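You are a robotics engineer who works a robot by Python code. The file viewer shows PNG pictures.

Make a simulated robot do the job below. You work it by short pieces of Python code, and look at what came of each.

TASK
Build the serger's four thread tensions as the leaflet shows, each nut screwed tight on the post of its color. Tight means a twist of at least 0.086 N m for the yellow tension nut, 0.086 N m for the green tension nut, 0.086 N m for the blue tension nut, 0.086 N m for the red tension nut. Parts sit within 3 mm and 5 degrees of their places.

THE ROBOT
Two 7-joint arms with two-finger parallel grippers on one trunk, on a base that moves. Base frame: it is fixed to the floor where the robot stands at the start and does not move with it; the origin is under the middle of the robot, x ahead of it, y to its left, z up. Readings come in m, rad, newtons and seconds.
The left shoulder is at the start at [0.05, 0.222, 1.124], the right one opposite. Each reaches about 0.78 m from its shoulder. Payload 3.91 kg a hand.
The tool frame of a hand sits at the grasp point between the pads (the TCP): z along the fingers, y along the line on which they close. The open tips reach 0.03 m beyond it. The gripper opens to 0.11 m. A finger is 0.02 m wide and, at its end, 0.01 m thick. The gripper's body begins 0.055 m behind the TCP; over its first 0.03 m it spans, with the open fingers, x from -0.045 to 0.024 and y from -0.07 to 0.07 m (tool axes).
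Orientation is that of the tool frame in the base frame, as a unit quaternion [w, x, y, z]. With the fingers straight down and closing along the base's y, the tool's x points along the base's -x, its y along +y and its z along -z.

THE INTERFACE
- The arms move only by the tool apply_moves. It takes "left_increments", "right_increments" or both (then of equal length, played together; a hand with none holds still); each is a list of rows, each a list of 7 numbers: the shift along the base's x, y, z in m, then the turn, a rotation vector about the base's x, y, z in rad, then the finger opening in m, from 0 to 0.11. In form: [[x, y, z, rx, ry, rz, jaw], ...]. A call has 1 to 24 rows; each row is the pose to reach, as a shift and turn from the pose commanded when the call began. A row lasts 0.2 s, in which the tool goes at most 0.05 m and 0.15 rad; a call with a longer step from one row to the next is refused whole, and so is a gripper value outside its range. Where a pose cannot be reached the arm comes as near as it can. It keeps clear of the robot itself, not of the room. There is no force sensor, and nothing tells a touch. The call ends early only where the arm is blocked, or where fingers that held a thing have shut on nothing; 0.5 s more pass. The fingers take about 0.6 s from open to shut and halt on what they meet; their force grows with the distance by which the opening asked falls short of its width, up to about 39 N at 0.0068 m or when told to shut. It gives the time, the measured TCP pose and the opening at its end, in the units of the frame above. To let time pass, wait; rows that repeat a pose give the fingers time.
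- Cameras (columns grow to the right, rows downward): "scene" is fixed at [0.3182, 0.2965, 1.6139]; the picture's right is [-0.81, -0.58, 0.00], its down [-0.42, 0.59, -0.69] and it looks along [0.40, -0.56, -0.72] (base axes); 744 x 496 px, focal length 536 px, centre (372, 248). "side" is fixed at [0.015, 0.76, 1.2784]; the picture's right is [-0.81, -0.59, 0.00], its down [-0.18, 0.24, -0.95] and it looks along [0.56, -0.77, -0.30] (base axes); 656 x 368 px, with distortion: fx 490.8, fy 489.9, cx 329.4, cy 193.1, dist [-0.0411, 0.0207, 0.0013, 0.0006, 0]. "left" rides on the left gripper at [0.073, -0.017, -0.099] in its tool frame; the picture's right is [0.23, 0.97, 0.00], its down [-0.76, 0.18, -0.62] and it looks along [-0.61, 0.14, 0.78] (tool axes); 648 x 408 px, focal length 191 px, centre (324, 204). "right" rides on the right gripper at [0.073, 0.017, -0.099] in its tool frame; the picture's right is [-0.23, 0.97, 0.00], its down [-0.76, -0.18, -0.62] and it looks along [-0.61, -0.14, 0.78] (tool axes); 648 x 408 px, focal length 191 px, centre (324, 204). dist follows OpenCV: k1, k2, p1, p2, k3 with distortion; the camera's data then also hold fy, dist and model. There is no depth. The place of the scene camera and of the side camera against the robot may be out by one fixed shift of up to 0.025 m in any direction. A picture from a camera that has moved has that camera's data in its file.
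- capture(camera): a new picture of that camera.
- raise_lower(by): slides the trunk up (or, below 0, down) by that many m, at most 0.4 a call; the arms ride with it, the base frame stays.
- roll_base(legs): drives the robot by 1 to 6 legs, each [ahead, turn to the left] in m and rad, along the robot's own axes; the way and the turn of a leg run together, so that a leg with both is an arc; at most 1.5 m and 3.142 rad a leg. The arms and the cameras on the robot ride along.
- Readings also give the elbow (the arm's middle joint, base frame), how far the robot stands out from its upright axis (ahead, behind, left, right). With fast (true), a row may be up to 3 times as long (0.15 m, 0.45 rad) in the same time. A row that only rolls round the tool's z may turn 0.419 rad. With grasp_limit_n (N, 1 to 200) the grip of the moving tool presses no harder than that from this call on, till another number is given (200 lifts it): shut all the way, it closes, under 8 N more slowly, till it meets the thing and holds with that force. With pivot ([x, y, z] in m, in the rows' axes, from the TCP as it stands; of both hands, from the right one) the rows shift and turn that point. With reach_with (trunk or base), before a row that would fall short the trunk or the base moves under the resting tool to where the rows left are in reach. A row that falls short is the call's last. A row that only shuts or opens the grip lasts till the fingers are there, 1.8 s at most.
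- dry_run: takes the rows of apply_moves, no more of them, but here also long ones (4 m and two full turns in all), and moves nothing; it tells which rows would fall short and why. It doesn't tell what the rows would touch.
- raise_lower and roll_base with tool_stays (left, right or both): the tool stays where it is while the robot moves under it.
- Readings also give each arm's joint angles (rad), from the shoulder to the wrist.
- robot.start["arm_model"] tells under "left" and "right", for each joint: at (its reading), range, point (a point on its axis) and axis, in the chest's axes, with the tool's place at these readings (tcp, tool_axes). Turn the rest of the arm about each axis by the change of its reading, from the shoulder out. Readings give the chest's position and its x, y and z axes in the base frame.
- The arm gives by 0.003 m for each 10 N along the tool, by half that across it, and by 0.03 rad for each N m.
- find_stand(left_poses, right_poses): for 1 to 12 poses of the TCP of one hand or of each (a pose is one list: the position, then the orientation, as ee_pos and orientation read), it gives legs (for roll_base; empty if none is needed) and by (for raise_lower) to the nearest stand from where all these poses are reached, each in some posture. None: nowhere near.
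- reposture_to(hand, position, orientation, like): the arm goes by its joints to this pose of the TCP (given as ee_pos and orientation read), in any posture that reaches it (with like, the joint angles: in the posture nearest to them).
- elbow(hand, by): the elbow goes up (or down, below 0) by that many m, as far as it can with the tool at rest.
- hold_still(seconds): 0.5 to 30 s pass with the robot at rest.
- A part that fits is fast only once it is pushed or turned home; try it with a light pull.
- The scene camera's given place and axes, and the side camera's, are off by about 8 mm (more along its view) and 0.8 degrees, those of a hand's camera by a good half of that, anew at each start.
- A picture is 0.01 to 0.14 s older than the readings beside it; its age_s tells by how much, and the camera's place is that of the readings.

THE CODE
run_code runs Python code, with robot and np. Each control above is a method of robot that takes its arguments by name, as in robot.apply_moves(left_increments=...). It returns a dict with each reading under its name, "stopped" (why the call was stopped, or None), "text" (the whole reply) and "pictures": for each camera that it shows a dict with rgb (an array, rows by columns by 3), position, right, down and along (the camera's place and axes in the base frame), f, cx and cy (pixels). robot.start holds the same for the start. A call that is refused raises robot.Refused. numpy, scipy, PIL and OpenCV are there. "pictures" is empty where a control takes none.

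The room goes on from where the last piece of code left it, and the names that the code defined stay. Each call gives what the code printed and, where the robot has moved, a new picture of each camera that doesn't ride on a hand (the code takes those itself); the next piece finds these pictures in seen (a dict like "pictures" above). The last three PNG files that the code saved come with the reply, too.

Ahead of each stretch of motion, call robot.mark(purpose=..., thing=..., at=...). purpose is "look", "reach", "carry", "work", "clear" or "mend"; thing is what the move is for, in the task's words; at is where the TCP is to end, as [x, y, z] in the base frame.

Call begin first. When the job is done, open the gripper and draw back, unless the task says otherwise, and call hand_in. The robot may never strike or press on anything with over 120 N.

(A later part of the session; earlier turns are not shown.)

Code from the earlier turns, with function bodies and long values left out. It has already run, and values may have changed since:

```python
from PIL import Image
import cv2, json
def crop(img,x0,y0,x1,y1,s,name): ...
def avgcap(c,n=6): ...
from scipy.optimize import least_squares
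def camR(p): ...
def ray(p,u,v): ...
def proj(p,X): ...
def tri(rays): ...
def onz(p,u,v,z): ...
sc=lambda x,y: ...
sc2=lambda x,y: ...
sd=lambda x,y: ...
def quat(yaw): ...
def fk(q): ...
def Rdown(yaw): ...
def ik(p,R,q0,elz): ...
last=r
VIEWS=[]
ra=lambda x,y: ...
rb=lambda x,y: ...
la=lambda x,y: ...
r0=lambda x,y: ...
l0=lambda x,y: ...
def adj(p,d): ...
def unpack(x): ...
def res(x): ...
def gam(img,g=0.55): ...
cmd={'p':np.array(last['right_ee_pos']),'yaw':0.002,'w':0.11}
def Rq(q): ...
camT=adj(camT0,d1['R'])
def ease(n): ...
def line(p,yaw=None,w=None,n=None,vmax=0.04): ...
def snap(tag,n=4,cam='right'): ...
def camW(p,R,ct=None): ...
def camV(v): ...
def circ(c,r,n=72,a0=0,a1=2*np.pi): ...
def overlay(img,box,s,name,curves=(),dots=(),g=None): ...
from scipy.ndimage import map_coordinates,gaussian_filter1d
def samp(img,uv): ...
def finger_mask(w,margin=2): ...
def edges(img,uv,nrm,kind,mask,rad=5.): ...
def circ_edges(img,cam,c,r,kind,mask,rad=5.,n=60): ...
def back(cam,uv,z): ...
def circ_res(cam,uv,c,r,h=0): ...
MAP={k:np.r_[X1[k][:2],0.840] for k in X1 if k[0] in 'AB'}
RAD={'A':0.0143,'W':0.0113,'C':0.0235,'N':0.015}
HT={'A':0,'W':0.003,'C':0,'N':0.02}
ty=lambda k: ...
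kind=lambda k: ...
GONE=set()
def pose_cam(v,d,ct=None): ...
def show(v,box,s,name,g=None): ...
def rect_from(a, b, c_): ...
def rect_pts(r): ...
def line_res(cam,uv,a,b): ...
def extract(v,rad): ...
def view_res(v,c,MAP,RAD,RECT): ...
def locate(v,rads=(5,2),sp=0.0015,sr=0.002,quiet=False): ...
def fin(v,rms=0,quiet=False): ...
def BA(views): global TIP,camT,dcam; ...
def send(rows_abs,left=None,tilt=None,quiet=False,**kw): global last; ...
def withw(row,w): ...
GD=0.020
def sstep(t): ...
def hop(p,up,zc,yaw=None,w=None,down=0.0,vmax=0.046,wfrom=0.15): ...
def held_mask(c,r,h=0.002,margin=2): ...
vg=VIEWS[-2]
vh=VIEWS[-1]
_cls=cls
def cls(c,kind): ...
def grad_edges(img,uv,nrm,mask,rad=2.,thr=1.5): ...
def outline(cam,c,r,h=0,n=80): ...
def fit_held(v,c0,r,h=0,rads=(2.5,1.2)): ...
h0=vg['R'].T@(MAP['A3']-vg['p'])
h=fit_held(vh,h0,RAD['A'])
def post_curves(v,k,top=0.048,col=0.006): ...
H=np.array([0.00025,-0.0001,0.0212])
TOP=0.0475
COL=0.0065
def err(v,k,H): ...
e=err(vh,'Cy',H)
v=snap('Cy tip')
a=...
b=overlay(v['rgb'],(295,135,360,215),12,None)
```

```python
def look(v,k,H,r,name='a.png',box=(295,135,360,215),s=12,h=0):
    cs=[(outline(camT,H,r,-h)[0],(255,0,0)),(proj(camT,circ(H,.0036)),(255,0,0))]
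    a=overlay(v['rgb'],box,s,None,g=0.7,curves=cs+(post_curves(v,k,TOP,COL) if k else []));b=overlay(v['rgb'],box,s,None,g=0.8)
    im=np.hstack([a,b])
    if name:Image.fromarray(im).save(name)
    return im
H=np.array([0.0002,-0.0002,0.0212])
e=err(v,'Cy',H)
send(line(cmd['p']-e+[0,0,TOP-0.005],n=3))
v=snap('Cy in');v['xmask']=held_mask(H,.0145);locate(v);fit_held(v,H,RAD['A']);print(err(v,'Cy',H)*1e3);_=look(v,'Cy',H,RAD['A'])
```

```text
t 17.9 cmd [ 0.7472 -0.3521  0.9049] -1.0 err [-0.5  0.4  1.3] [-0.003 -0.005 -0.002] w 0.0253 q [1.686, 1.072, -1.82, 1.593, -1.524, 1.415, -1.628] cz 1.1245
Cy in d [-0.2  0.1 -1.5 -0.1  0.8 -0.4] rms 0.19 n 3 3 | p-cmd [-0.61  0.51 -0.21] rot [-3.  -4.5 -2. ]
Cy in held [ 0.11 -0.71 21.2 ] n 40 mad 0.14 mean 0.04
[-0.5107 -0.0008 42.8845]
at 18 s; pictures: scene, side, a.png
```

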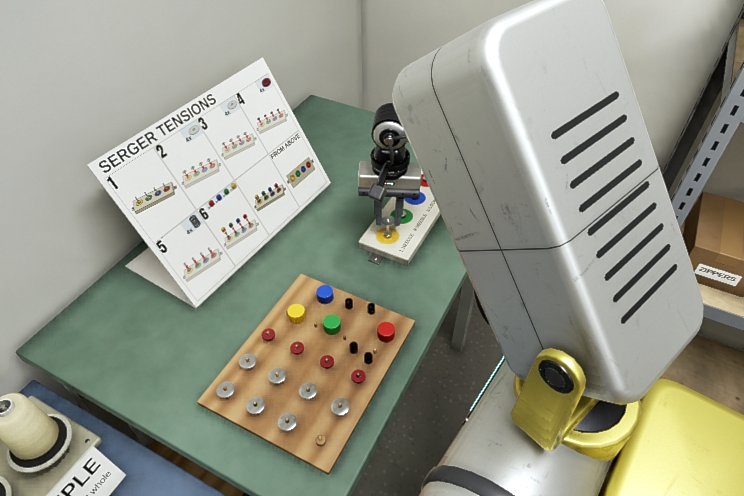

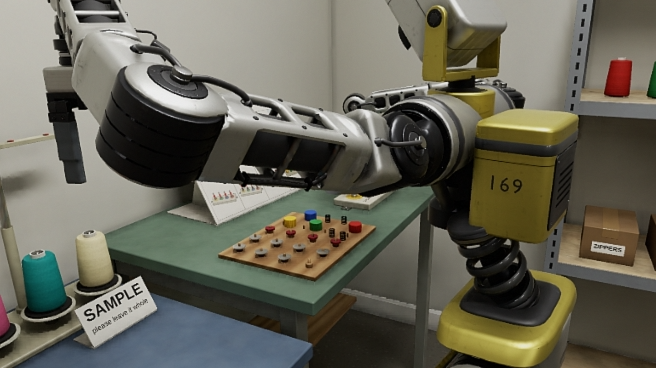

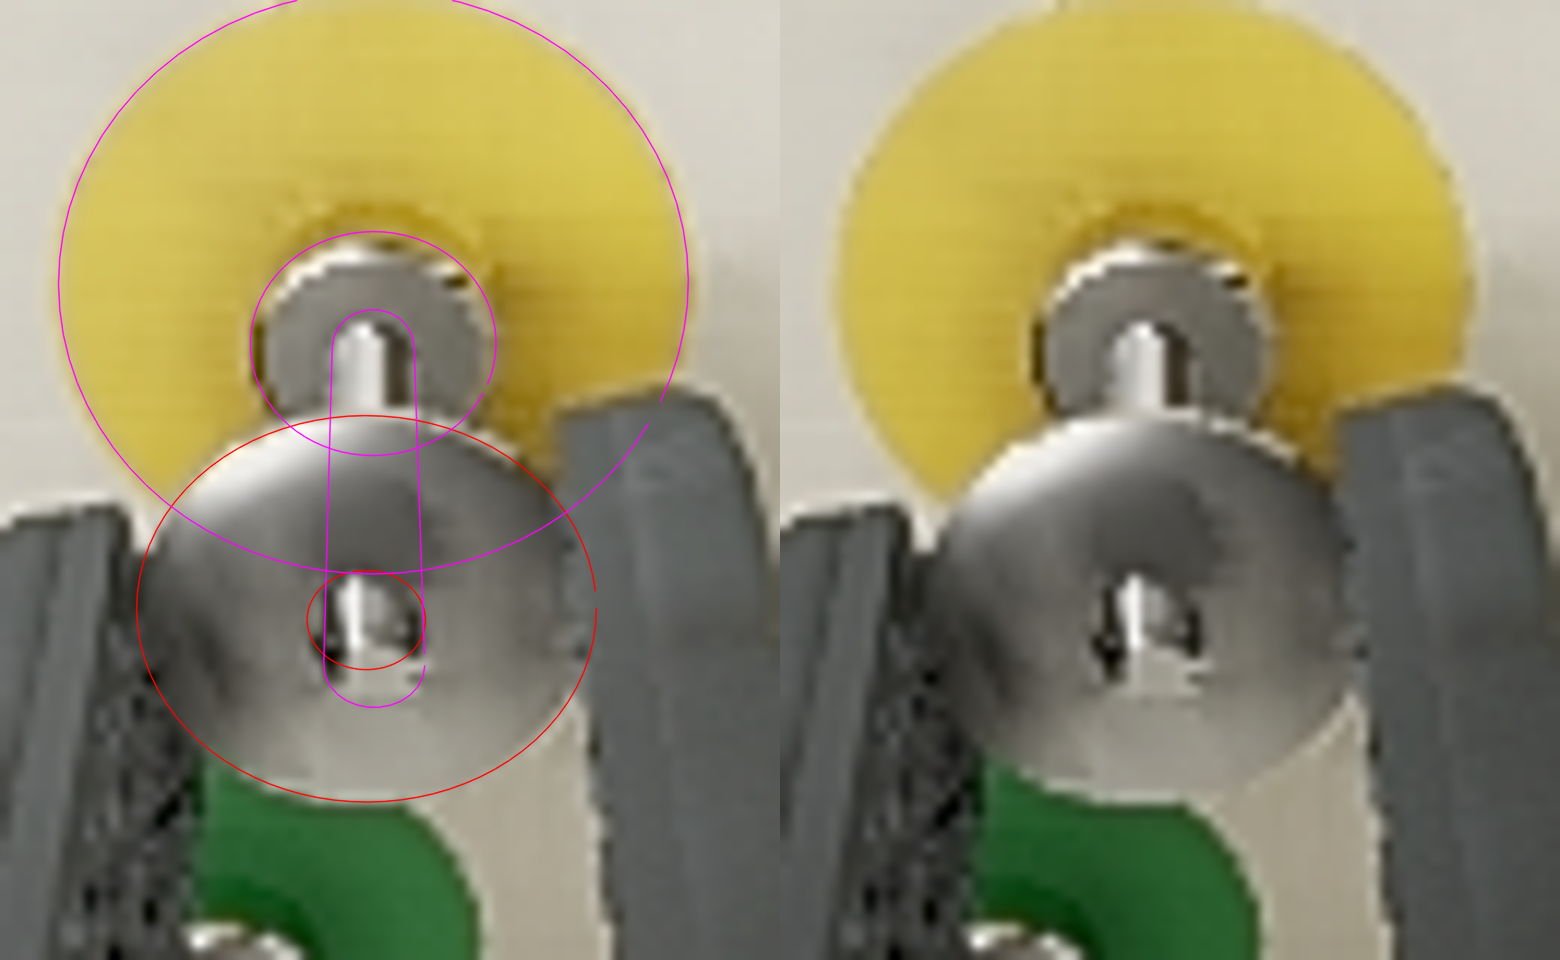

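```python
e=err(v,'Cy',H)
rows=line(cmd['p']-e*[.6,.6,1]+[0,0,0.0088],n=5)
send(rows)
v=snap('Cy down');v['xmask']=held_mask(H,.0145);locate(v);fit_held(v,H,RAD['A']);print(err(v,'Cy',H)*1e3);_=look(v,'Cy',H,RAD['A'],box=(290,145,365,235),s=10)
robot.mark(purpose="clear",thing="first tension disc on the yellow post",at=cmd['p'].tolist())
send([withw(rows[-1],0.038)])
v=snap('Cy rel');v['xmask']=held_mask(H,.0145);locate(v);fit_held(v,H,RAD['A']);print(err(v,'Cy',H)*1e3);_=look(v,'Cy',H,RAD['A'],'b.png',box=(290,145,365,235),s=10)
```

```text
t 19.2 cmd [ 0.7475 -0.3521  0.8708] -1.0 err [0.1 0.1 1.3] [-0.002 -0.008 -0.002] w 0.0253 q [1.66, 1.052, -1.892, 1.576, -1.532, 1.319, -1.628] cz 1.1229
Cy down d [-0.8  0.5  0.2 -0.3  0.5 -1.4] rms 0.16 n 2 3 | p-cmd [-0.68  0.63  1.46] rot [-2.4 -7.4 -2.9]
Cy down held [ 0.33  0.22 21.2 ] n 43 mad 0.2 mean 0.11
[-0.2034  0.1315 10.4712]
t 19.8 cmd [ 0.7475 -0.3521  0.8708] -1.0 err [0.2 0.6 0.4] [-0.008 -0.002 -0.002] w 0.0385 q [1.656, 1.045, -1.895, 1.571, -1.534, 1.323, -1.627] cz 1.1226
Cy rel d [-0.9  0.2 -1.7  0.1  0.7 -0.3] rms 0.21 n 2 3 | p-cmd [-0.64  0.82 -1.32] rot [-8.  -1.7 -1.9]
Cy rel held [-1.3  -0.31 21.2 ] n 76 mad 0.47 mean 0.34
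[-0.2925  0.1975  7.6878]
at 20 s; pictures: scene, side, a.png, b.png
```

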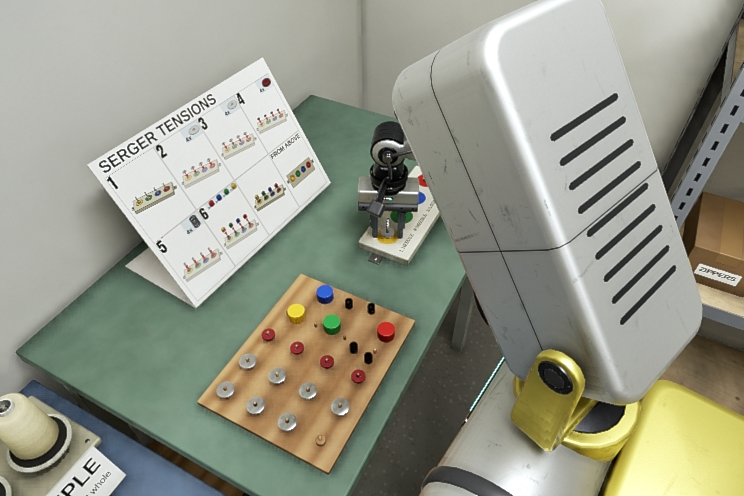

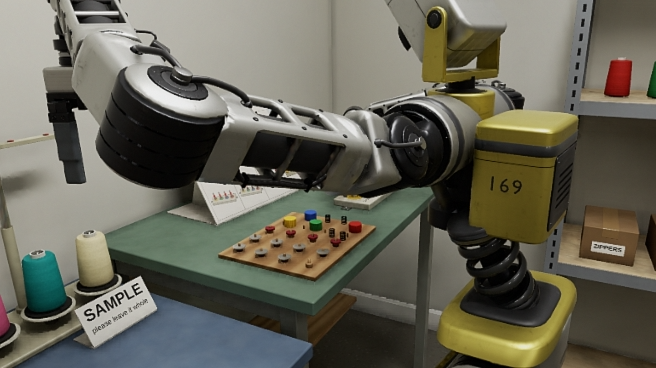

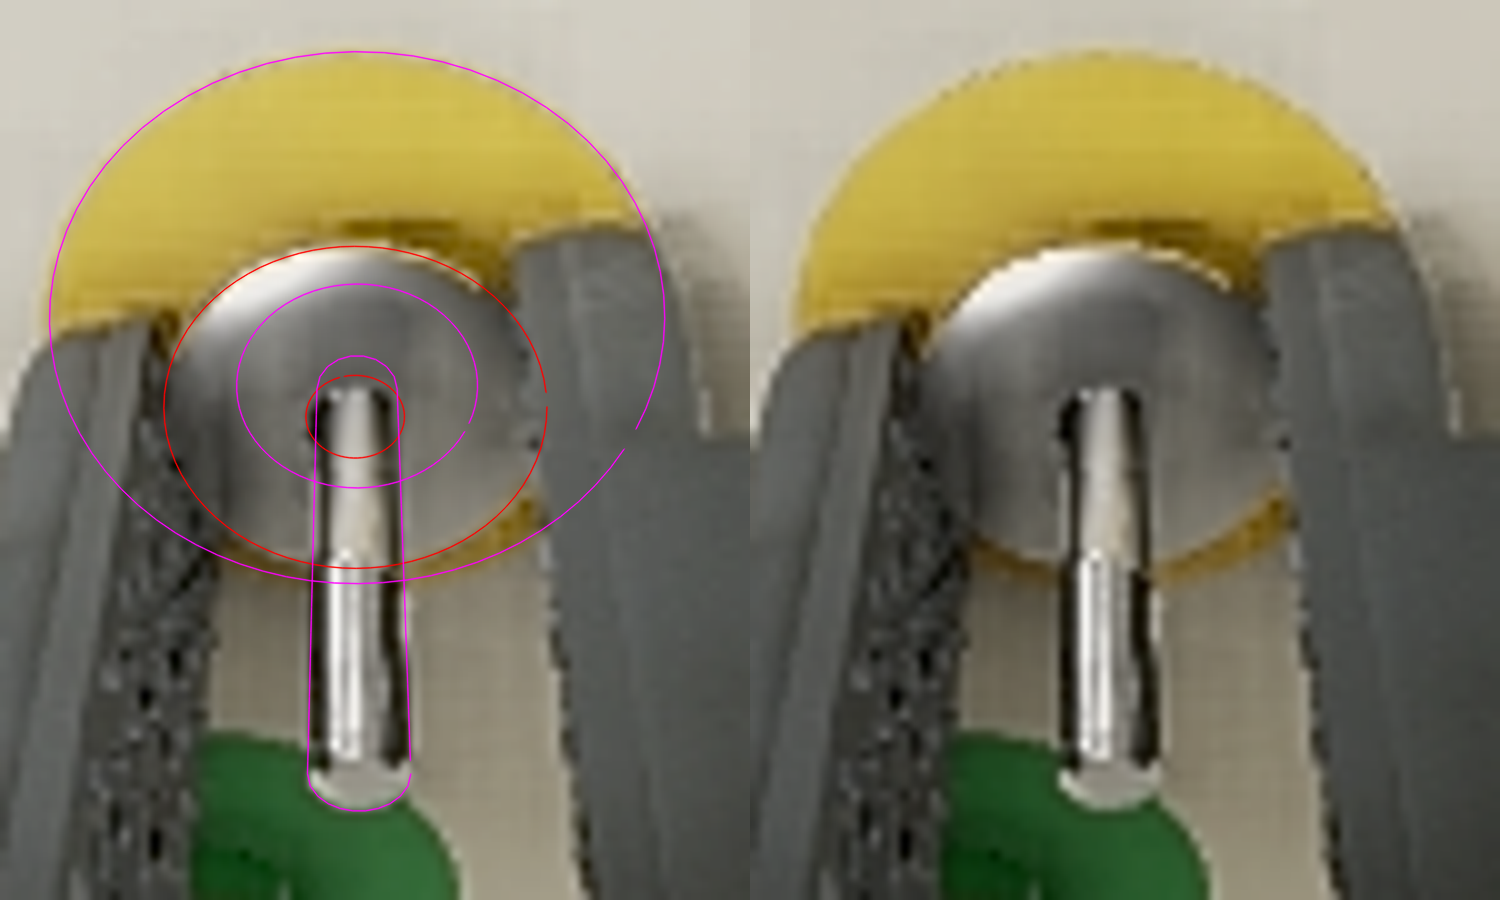

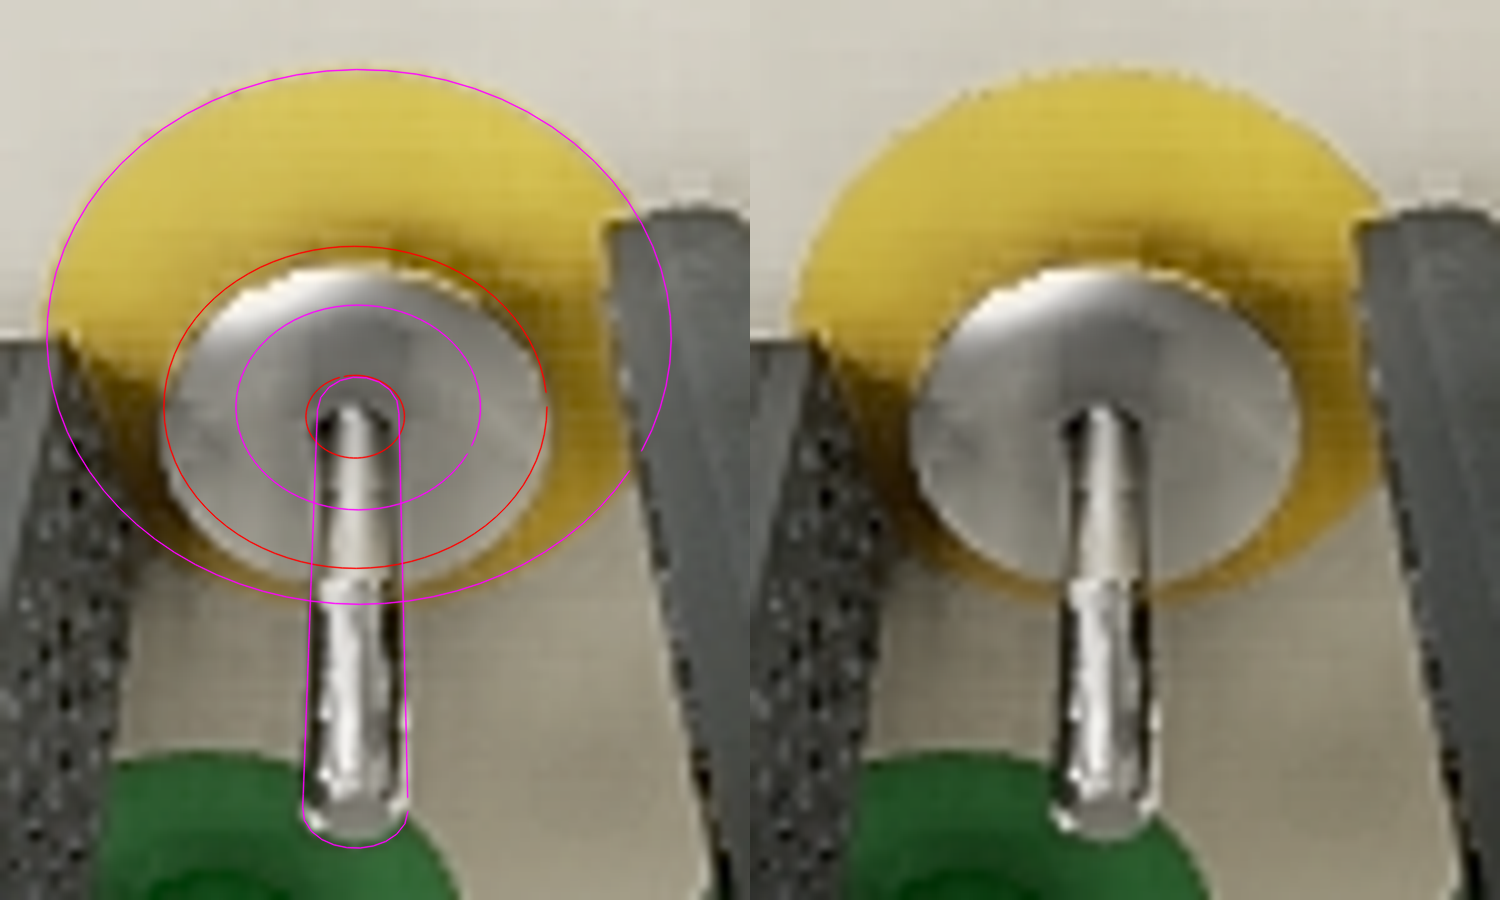

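```python
NAME={'y':'yellow','g':'green','b':'blue','r':'red'}
STACK={'Cy':[(0.014,0.012)],'Cg':[],'Cb':[],'Cr':[]}   # (radius, top height) of what sits on each post
def stack_mask(v):
    c=camV(v);m=np.zeros((408,648),np.uint8)
    for k,st in STACK.items():
        for r,h in st+[(0.003,TOP),(0.009,0.009)]:
            X=np.r_[circ(MAP[k]+[0,0,h],r,24),circ(MAP[k]+[0,0,max(0.008,h-0.022)],r,24)]
            if ((X-c['position'])@c['along']).min()<0.02:continue
            cv2.fillConvexPoly(m,cv2.convexHull(((proj(c,X)-.5)*16).round().astype(np.int32)),1,8,4)
    return cv2.dilate(m,np.ones((5,5),np.uint8))>0
def see(tag,H=None,r=0.0145,h=0.002):
    global v
    v=snap(tag);v['xmask']=stack_mask(v)
    if H is not None: v['xmask']=v['xmask']|held_mask(H,r,h)
    v['d']=np.r_[cmd['p']+OFF-np.array(last['right_ee_pos']),0,0,0]
    locate(v,rads=(4,2));return v
OFF=np.array([-0.0003,0.0003,-0.0004])
def pick_flat(k,thing,gd=0.0212,wopen=0.038,up=0.046,tilt=None,F=15):
    global H
    tgt=MAP[k]+[0,0,gd]-OFF;r=RAD[ty(k)];hh=HT[ty(k)]
    robot.mark(purpose="reach",thing=thing,at=tgt.round(4).tolist())
    send(hop(tgt,up,0.935,w=wopen,down=0.02),tilt=tilt,quiet=True)
    v=see(k+' at');h0=v['R'].T@(MAP[k]-v['p']);print('  part in tool',(h0*1e3).round(2))
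    assert np.abs(h0-[0,0,gd]).max()<0.002,'off'
    row=np.r_[cmd['p'],cmd['yaw'],0.]
    rows=[row]
    if abs(h0[1])>0.0009: row[:3]+=v['R']@[0,h0[1],0];rows=[withw(row,wopen),row]
    send(rows,grasp_limit_n=F,quiet=True);GONE.add(k)
    assert 2*r-0.0045<last['right_width']<2*r+0.001,'grip'
    v=see(k+' grip',h0,r+.0005,hh+.002);h0=v['R'].T@(MAP[k]-v['p']);H=fit_held(v,h0,r,hh);print('  part in tool',(h0*1e3).round(2))
    H[1]=-0.0002
    return look(v,None,H,r,None,box=(295,155,360,215),h=hh)
def to_tip(k,thing,r,hh=0,above=0.004,up=0.016,zc=0.935,yaw=None):
    global H
    tgt=MAP[k]+[0,0,TOP+above+hh]-Rdown(cmd['yaw'] if yaw is None else yaw)@H-OFF
    robot.mark(purpose="carry",thing=f"{thing} onto the {NAME[k[1]]} post",at=(tgt-[0,0,0.04]).round(4).tolist())
    send(hop(tgt,up,zc,down=0.006,yaw=yaw),quiet=True)
    v=see(k+' tip',H,r+.0005,hh+.002);h=fit_held(v,H,r,hh)
    assert abs(h[0]-H[0])<0.0012,'shifted'
    H[0]=h[0];print('  err',(err(v,k,H)*1e3).round(2))
    return look(v,k,H,r,None,h=hh)
a=pick_flat('A2','tension disc',tilt=[0.003,0.005]);Image.fromarray(a).save('a.png')
b=to_tip('Cg','first tension disc',RAD['A']);Image.fromarray(b).save('b.png')
```

```text
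t 23.3 cmd [0.646  0.0613 0.8647] -1.0 err [-0.6  1.  -1.1] [ 0.     0.004 -0.002] w 0.0385
A2 at d [-0.6 -0.7  0.5 -0.6  0.3  0.1] rms 0.23 n 6 3 | p-cmd [-1.15  0.29 -0.59] rot [-0.4  4.8 -1.4]
  part in tool [-0.5   0.82 21.01]
t 24.4 cmd [0.646  0.0613 0.8647] -1.0 err [-0.6  0.9 -1.2] [ 0.     0.004 -0.002] w 0.0254
A2 grip d [-0.7 -0.7  0.5 -0.2 -1.2  0.9] rms 0.22 n 5 3 | p-cmd [-1.24  0.21 -0.66] rot [-0.   3.2 -0.7]
A2 grip held [-0.52  0.11 20.93] n 46 mad 0.33 mean 0.27
  part in tool [-0.47  0.9  20.93]
t 27.8 cmd [ 0.7562 -0.4167  0.9134] -1.0 err [ 0.2 -1.5  0.4] [ 0.     0.004 -0.002] w 0.0254
Cg tip d [-0.5  1.6 -2.2 -5.2  1.9  0.7] rms 0.3 n 4 3 | p-cmd [-0.35  0.06 -1.89] rot [-5.   6.4 -0.9]
Cg tip held [-0.21  0.24 20.93] n 44 mad 0.25 mean 0.25
  err [-0.34 -0.09 50.01]
at 28 s; pictures: scene, side, a.png, b.png
```

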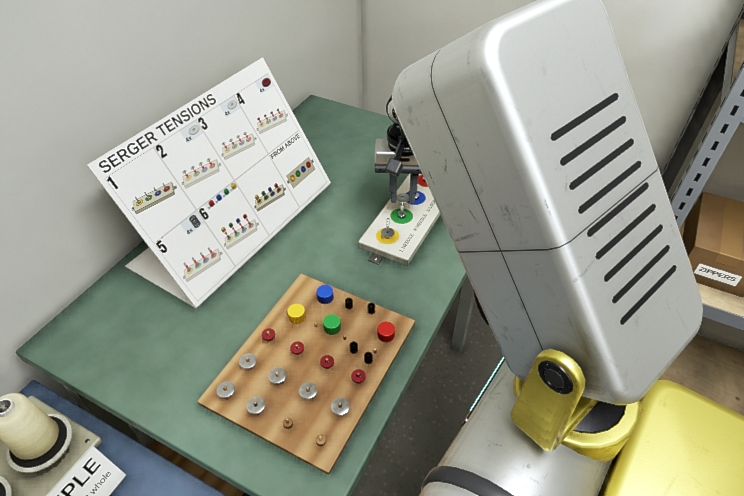

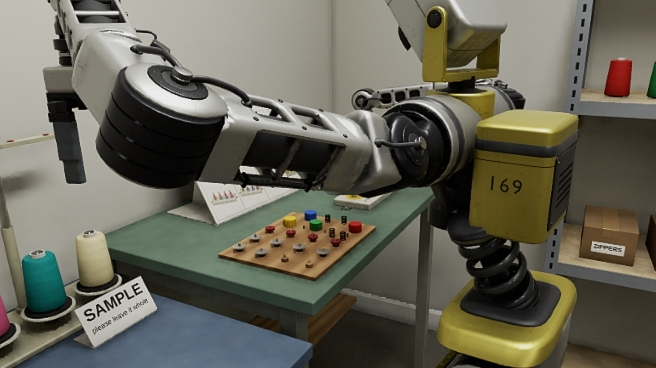

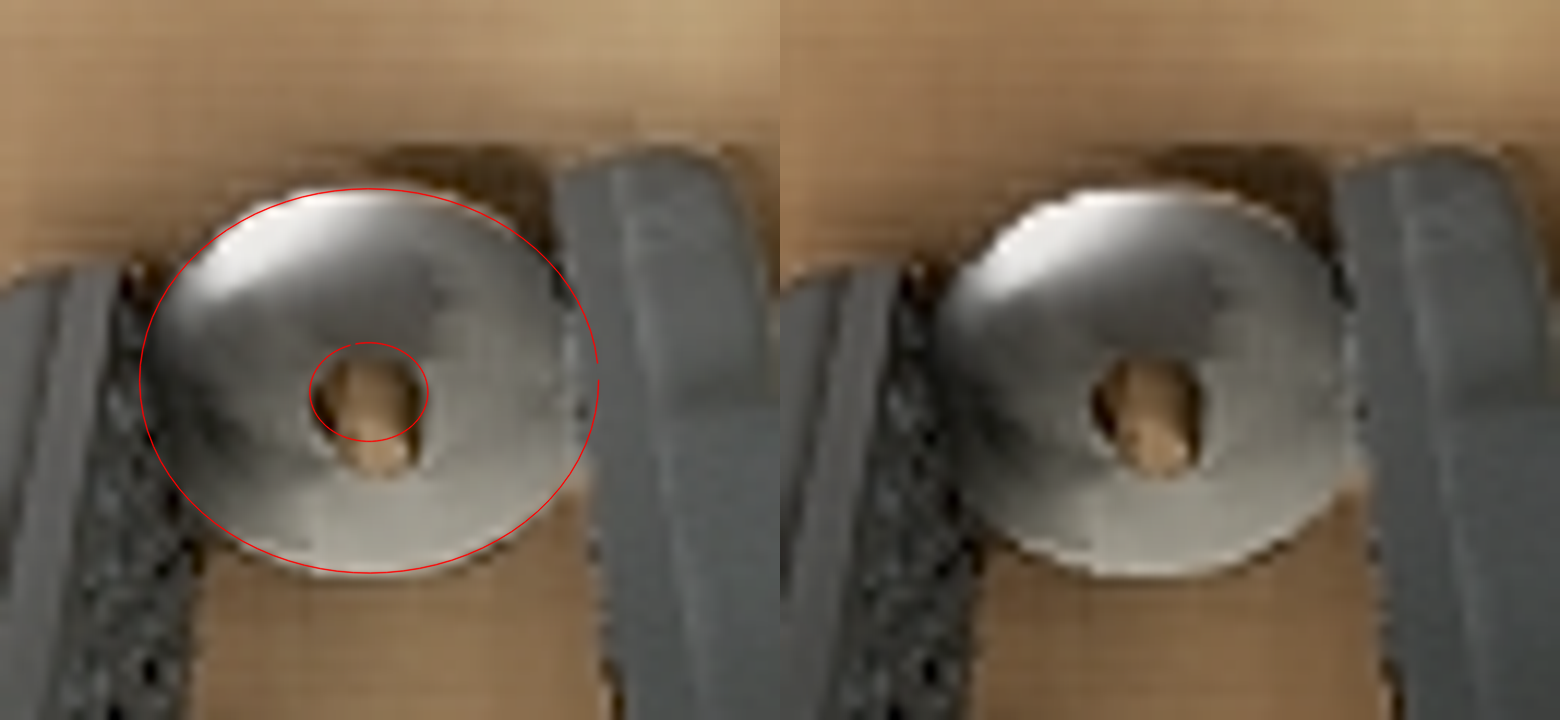

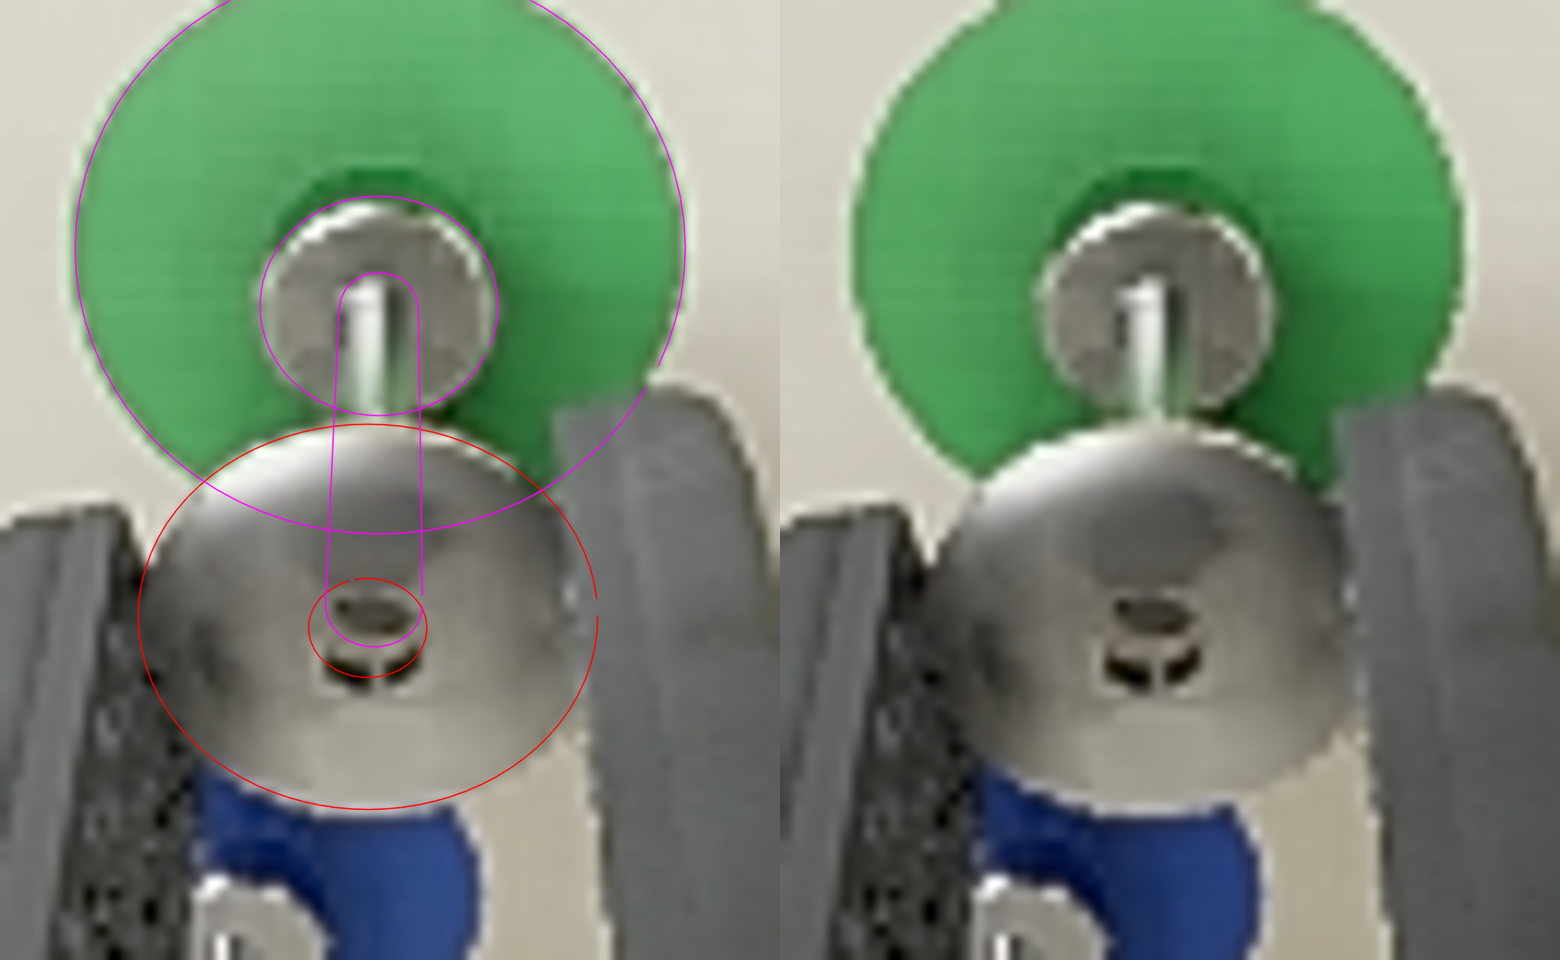

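```python
import time;t0=time.time()
BA(VIEWS);print(time.time()-t0)
H=fit_held(v,H,RAD['A']);H[1]=-0.0002;print(err(v,'Cg',H)*1e3)
vg=VIEWS[-2];print(vg['R'].T@(MAP['A2']-vg['p']))
look(v,'Cg',H,RAD['A'],'b.png')
def show(v,box,s,name,g=None):
    cs=[(proj(v['cam'],circ(MAP[k],RAD[ty(k)])),(255,0,255)) for k in v['E']]
    return overlay(v['rgb'],box,s,name,dots=[(e,(0,255,255)) for e in v['E'].values()]+[(e,(255,0,0)) for e in v['L'].values()],curves=cs,g=g)
_=show(v,(200,10,460,270),5,'a.png')
```

```text
stand d [-0.1  0.   0.5  0.   2.2 -0.2] rms 0.31 n 20 7 | p-cmd [-0.15  0.04  0.49] rot [ 0.   0.2 -2.2]
A3 high d [ 1.  -0.   0.6  0.1  0.1 -1.2] rms 0.27 n 12 3 | p-cmd [-0.    0.08 -1.34] rot [ 2.   3.6 -2.8]
A3 low d [-0.1  1.  -0.9  0.6  0.2  0.3] rms 0.26 n 8 3 | p-cmd [ 0.31  0.81 -0.6 ] rot [ 2.5  3.7 -1.3]
A3 grip d [ 1.1 -0.6  0.   0.1  0.1  0.3] rms 0.22 n 5 3 | p-cmd [-0.09  0.07  0.3 ] rot [-2.  -7.9 -1.3]
Cy high d [ 0.2 -0.1  0.5 -0.3 -0.2  0.1] rms 0.12 n 3 3 | p-cmd [ 0.29  0.21 -0.14] rot [-2.4 -8.2 -1.5]
Cy tip d [-1.  -0.   0.5 -0.2  0.   0.2] rms 0.12 n 3 3 | p-cmd [ 0.29  0.33 -0.3 ] rot [-3.  -5.2 -1.4]
Cy in d [ 0.2 -0.1 -1.3 -0.1  0.  -0. ] rms 0.13 n 3 3 | p-cmd [-0.21  0.31  0.04] rot [-3.  -5.2 -1.6]
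Cy down d [-0.4  0.2  0.4 -0.5 -0.2 -0.3] rms 0.19 n 2 3 | p-cmd [-0.21  0.33  1.7 ] rot [-2.5 -8.2 -1.8]
Cy rel d [-0.4 -0.  -1.3 -0.1 -0.  -0. ] rms 0.16 n 2 3 | p-cmd [-0.16  0.56 -0.88] rot [-8.3 -2.4 -1.6]
A2 at d [-0.  -0.6  0.5  0.2  0.3  0. ] rms 0.21 n 6 3 | p-cmd [-0.62  0.38 -0.61] rot [ 0.4  4.8 -1.5]
A2 grip d [-0.1 -0.6  0.5  0.4 -0.6  0.4] rms 0.2 n 5 3 | p-cmd [-0.66  0.31 -0.66] rot [ 0.5  3.9 -1.1]
Cg tip d [-0.2  1.2 -1.6 -1.3 -0.   0.3] rms 0.18 n 4 3 | p-cmd [-0.08 -0.35 -1.22] rot [-1.2  4.4 -1.3]
dcam [-0.     -0.0039  0.0009 -0.0014 -0.0091 -0.0047] tip 0.02549523592763564 0.009359806499967436 off [-0.0001  0.0003 -0.0004] 
RAD {'A': 0.01402, 'W': 0.0116, 'C': 0.02381, 'N': 0.01455} 
 {'wood': array([ 0.6904, -0.0486,  0.8316,  0.1392,  0.2379,  0.2985]), 'plate': array([ 0.7517, -0.4499,  0.8387,  0.1374,  0.1097,  0.2771])}
A0 [0.7602 0.0778 0.843 ]; A1 [0.7032 0.0697 0.843 ]; A2 [0.6462 0.0617 0.843 ]; A3 [0.589  0.0536 0.843 ]; B0 [0.7683 0.0208 0.843 ]; B1 [0.7111 0.0127 0.843 ]; B2 [0.654  0.0048 0.843 ]; B3 [ 0.5969 -0.0034  0.843 ]; W0 [ 0.7766 -0.0368  0.8443]; W1 [ 0.7194 -0.0446  0.8443]; W2 [ 0.6622 -0.0527  0.8443]; W3 [ 0.6048 -0.0608  0.8443]; Cb [ 0.7653 -0.4825  0.8414]; Cg [ 0.7563 -0.4172  0.8414]; Cr [ 0.7744 -0.5479  0.8414]; Cy [ 0.7473 -0.3518  0.8414]; Nb [ 0.7545 -0.1609  0.8511]; Ng [ 0.703  -0.1156  0.8511]; Nr [ 0.6183 -0.1576  0.8511]; Ny [ 0.7685 -0.0974  0.8511]; 12.927620649337769
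Cg tip held [-0.23  0.23 20.93] n 44 mad 0.26 mean 0.2
[-0.3007 -0.1573 49.9341]
[-0.0005  0.0008  0.021 ]
at 28 s; pictures: b.png, a.png
```

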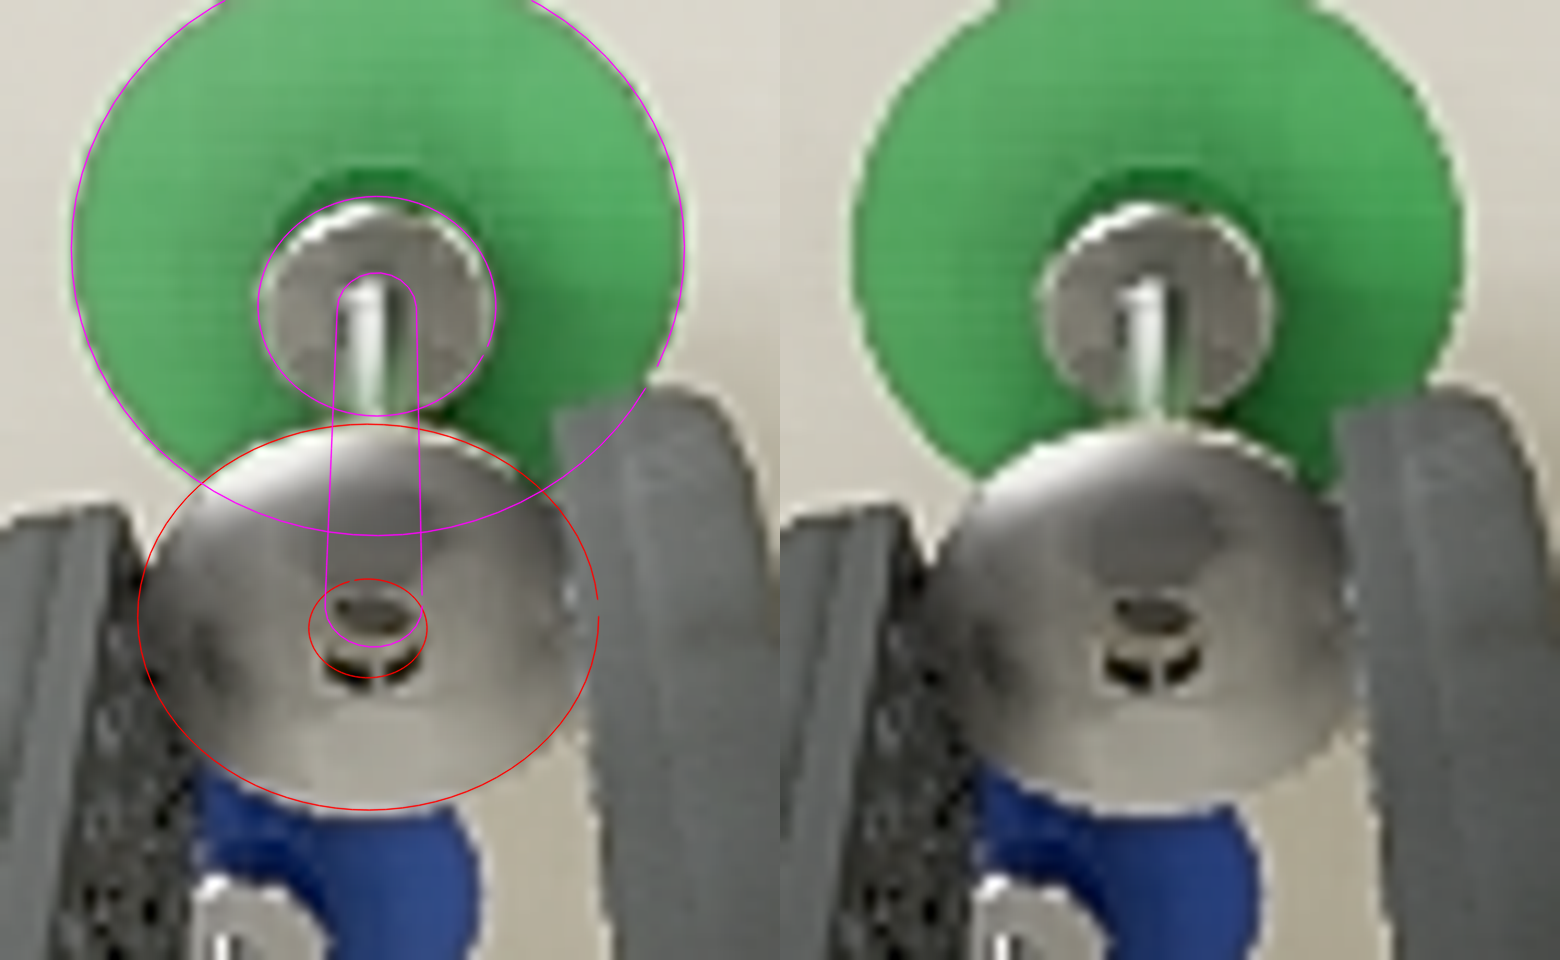

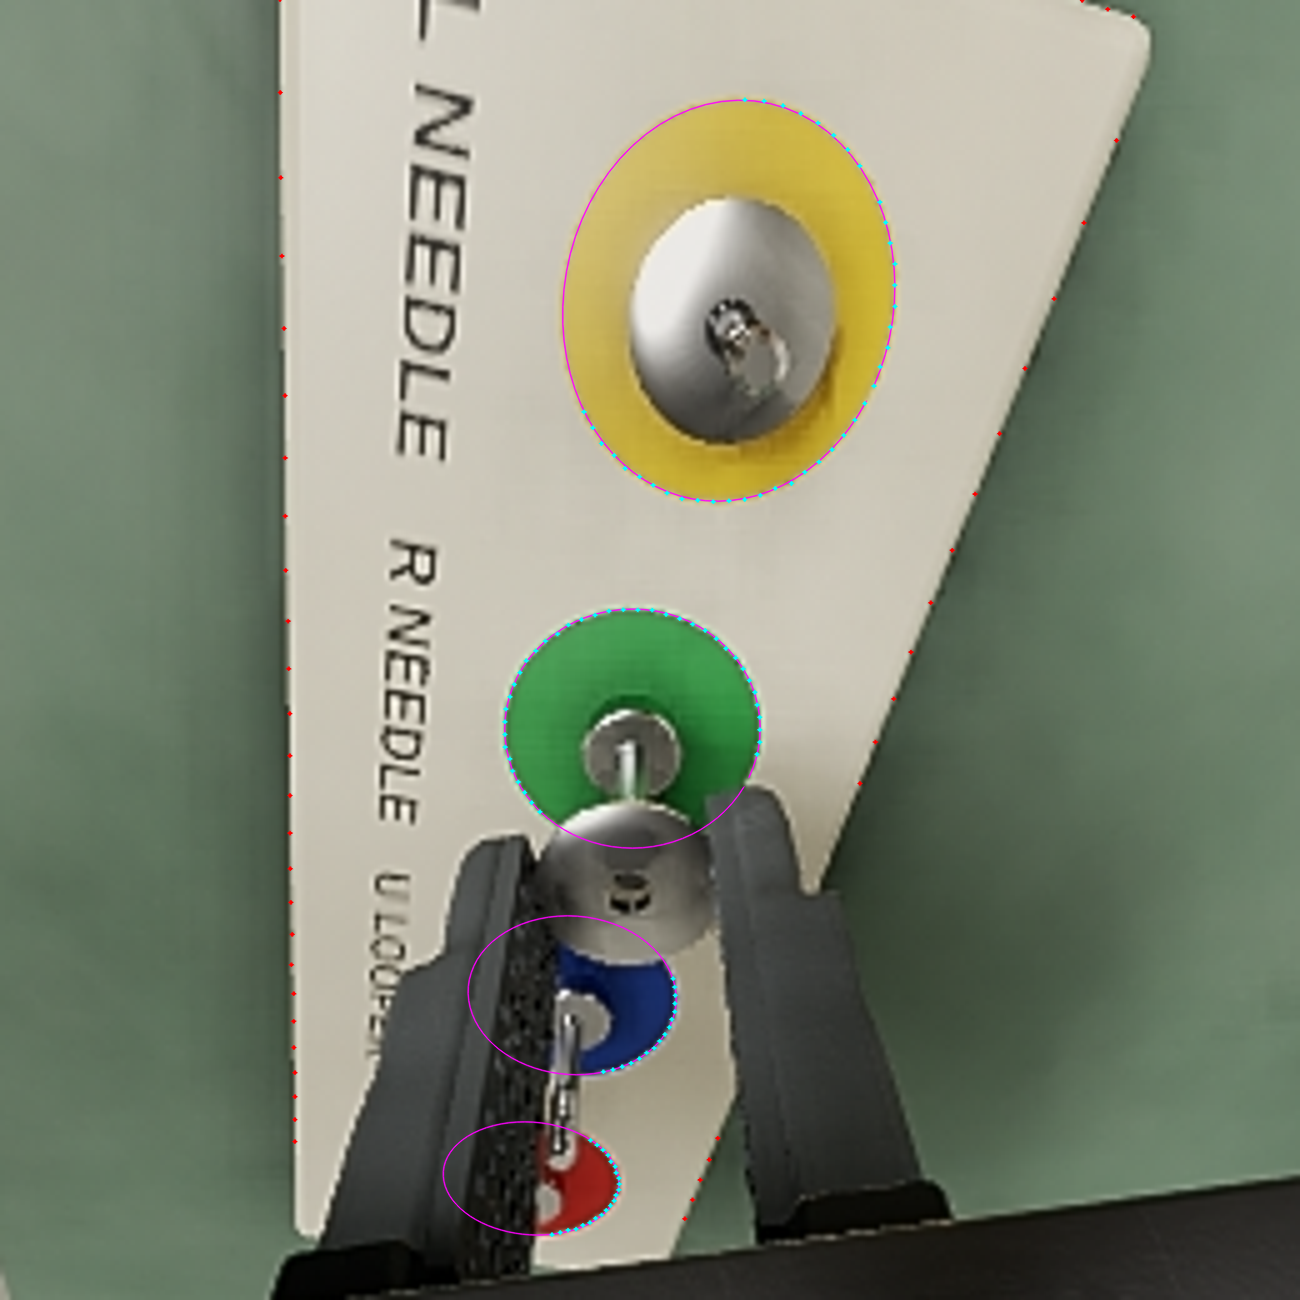

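```python
OFF=np.array([-0.0003,0.0002,-0.0006])
def thread(k,r,hh=0,depth=0.005):
    e=err(v,k,H);assert np.hypot(*e[:2])<0.0025
    tgt=cmd['p']-e+[0,0,TOP+hh-depth];z0=cmd['p'][2]
    fr=[0.12,0.4,0.75,1] if np.hypot(*e[:2])>0.0005 else [0.25,0.7,1]
    send([np.r_[tgt[:2],z0+(tgt[2]-z0)*f,cmd['yaw'],cmd['w']] for f in fr],quiet=True)
    see(k+' in',H,r+.0005,hh+.002);h=fit_held(v,H,r,hh);e=err(v,k,H);print('  err',(e*1e3).round(2))
    im=look(v,k,H,r,'c.png',h=hh)
    assert abs(h[0]-H[0])<0.0006 and e[2]<TOP+hh-depth+0.0017,'not threaded'
    return im
def seat(k,thing,level,r,hh=0,wopen=0.038,n=5):
    e=err(v,k,H);rows=line(cmd['p']-e*[.6,.6,1]+[0,0,level],n=n)
    send(rows,quiet=True)
    see(k+' down',H,r+.0005,hh+.002);h=fit_held(v,H,r,hh);e=err(v,k,H);print('  err',(e*1e3).round(2))
    robot.mark(purpose="clear",thing=f"{thing} on the {NAME[k[1]]} post",at=cmd['p'].round(4).tolist())
    send([withw(rows[-1],wopen)],quiet=True);STACK[k].append((r,level+0.0015))
    see(k+' rel');return overlay(v['rgb'],(290,145,365,235),8,None,g=0.8)
H[1]=0
thread('Cg',RAD['A']);c=seat('Cg','first tension disc',0.0103,RAD['A']);Image.fromarray(c).save('c.png')
a=pick_flat('A1','tension disc');H[1]=0
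b=to_tip('Cb','first tension disc',RAD['A']);Image.fromarray(b).save('b.png')
```

```text
t 28.9 cmd [ 0.7564 -0.4166  0.906 ] -1.0 err [0.5 0.7 0.9] [ 0.     0.004 -0.002] w 0.0254
Cg in d [-0.8 -0.  -1.6 -2.2  0.4  0.3] rms 0.17 n 4 3 | p-cmd [-0.24  0.7  -0.67] rot [-2.   4.9 -1.3]
Cg in held [-0.25  0.19 20.93] n 42 mad 0.21 mean 0.14
  err [-0.17  1.03 43.06]
t 30.1 cmd [ 0.7565 -0.4173  0.8733] -1.0 err [-0.6  1.6 -0.6] [ 0.     0.004 -0.002] w 0.0254
Cg down d [ 0.5 -1.4 -0.2 -1.7 -0.1 -0.2] rms 0.18 n 3 2 | p-cmd [-0.07  0.21 -0.72] rot [-1.5  4.4 -1.8]
Cg down held [-0.45 -0.04 20.93] n 44 mad 0.15 mean 0.07
  err [ 0.11 -0.07 10.25]
t 30.7 cmd [ 0.7565 -0.4173  0.8733] -1.0 err [-0.6  1.6 -0.8] [ 0.     0.004 -0.002] w 0.0382
Cg rel d [ 0.5 -1.4 -0.1 -2.1 -0.2 -0. ] rms 0.17 n 3 2 | p-cmd [-0.05  0.16 -0.87] rot [-1.9  4.3 -1.6]
t 34.3 cmd [0.7035 0.0695 0.8648] -1.0 err [ 0.9 -1.   1. ] [ 0.     0.004 -0.002] w 0.0382
A1 at d [-0.9  1.1 -1.  -1.3 -0.2 -0.1] rms 0.24 n 7 3 | p-cmd [-0.03  0.09  0.02] rot [-1.1  4.2 -1.7]
  part in tool [ 0.21 -0.08 21.82]
t 35.5 cmd [0.7035 0.0695 0.8648] -1.0 err [ 0.8 -1.   1. ] [ 0.     0.004 -0.002] w 0.0254
A1 grip d [-1.1  1.2 -1.1 -1.6 -1.6  0.7] rms 0.26 n 6 3 | p-cmd [-0.28  0.17 -0.08] rot [-1.5  2.9 -0.9]
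A1 grip held [ 0.28  0.12 21.72] n 47 mad 0.16 mean 0.1
  part in tool [ 0.03  0.07 21.72]
t 39.4 cmd [ 0.7657 -0.4829  0.9152] -1.0 err [ 0.2 -0.2  0.5] [ 0.     0.004 -0.002] w 0.0254
Cb tip d [-0.2 -0.  -0.9  1.2  1.2  0.4] rms 0.3 n 3 3 | p-cmd [ 0.01 -0.21 -0.42] rot [ 1.3  5.6 -1.2]
Cb tip held [ 0.47  0.19 21.72] n 44 mad 0.22 mean 0.17
  err [ 0.08 -0.22 51.68]
at 39 s; pictures: scene, side, c.png, b.png
```

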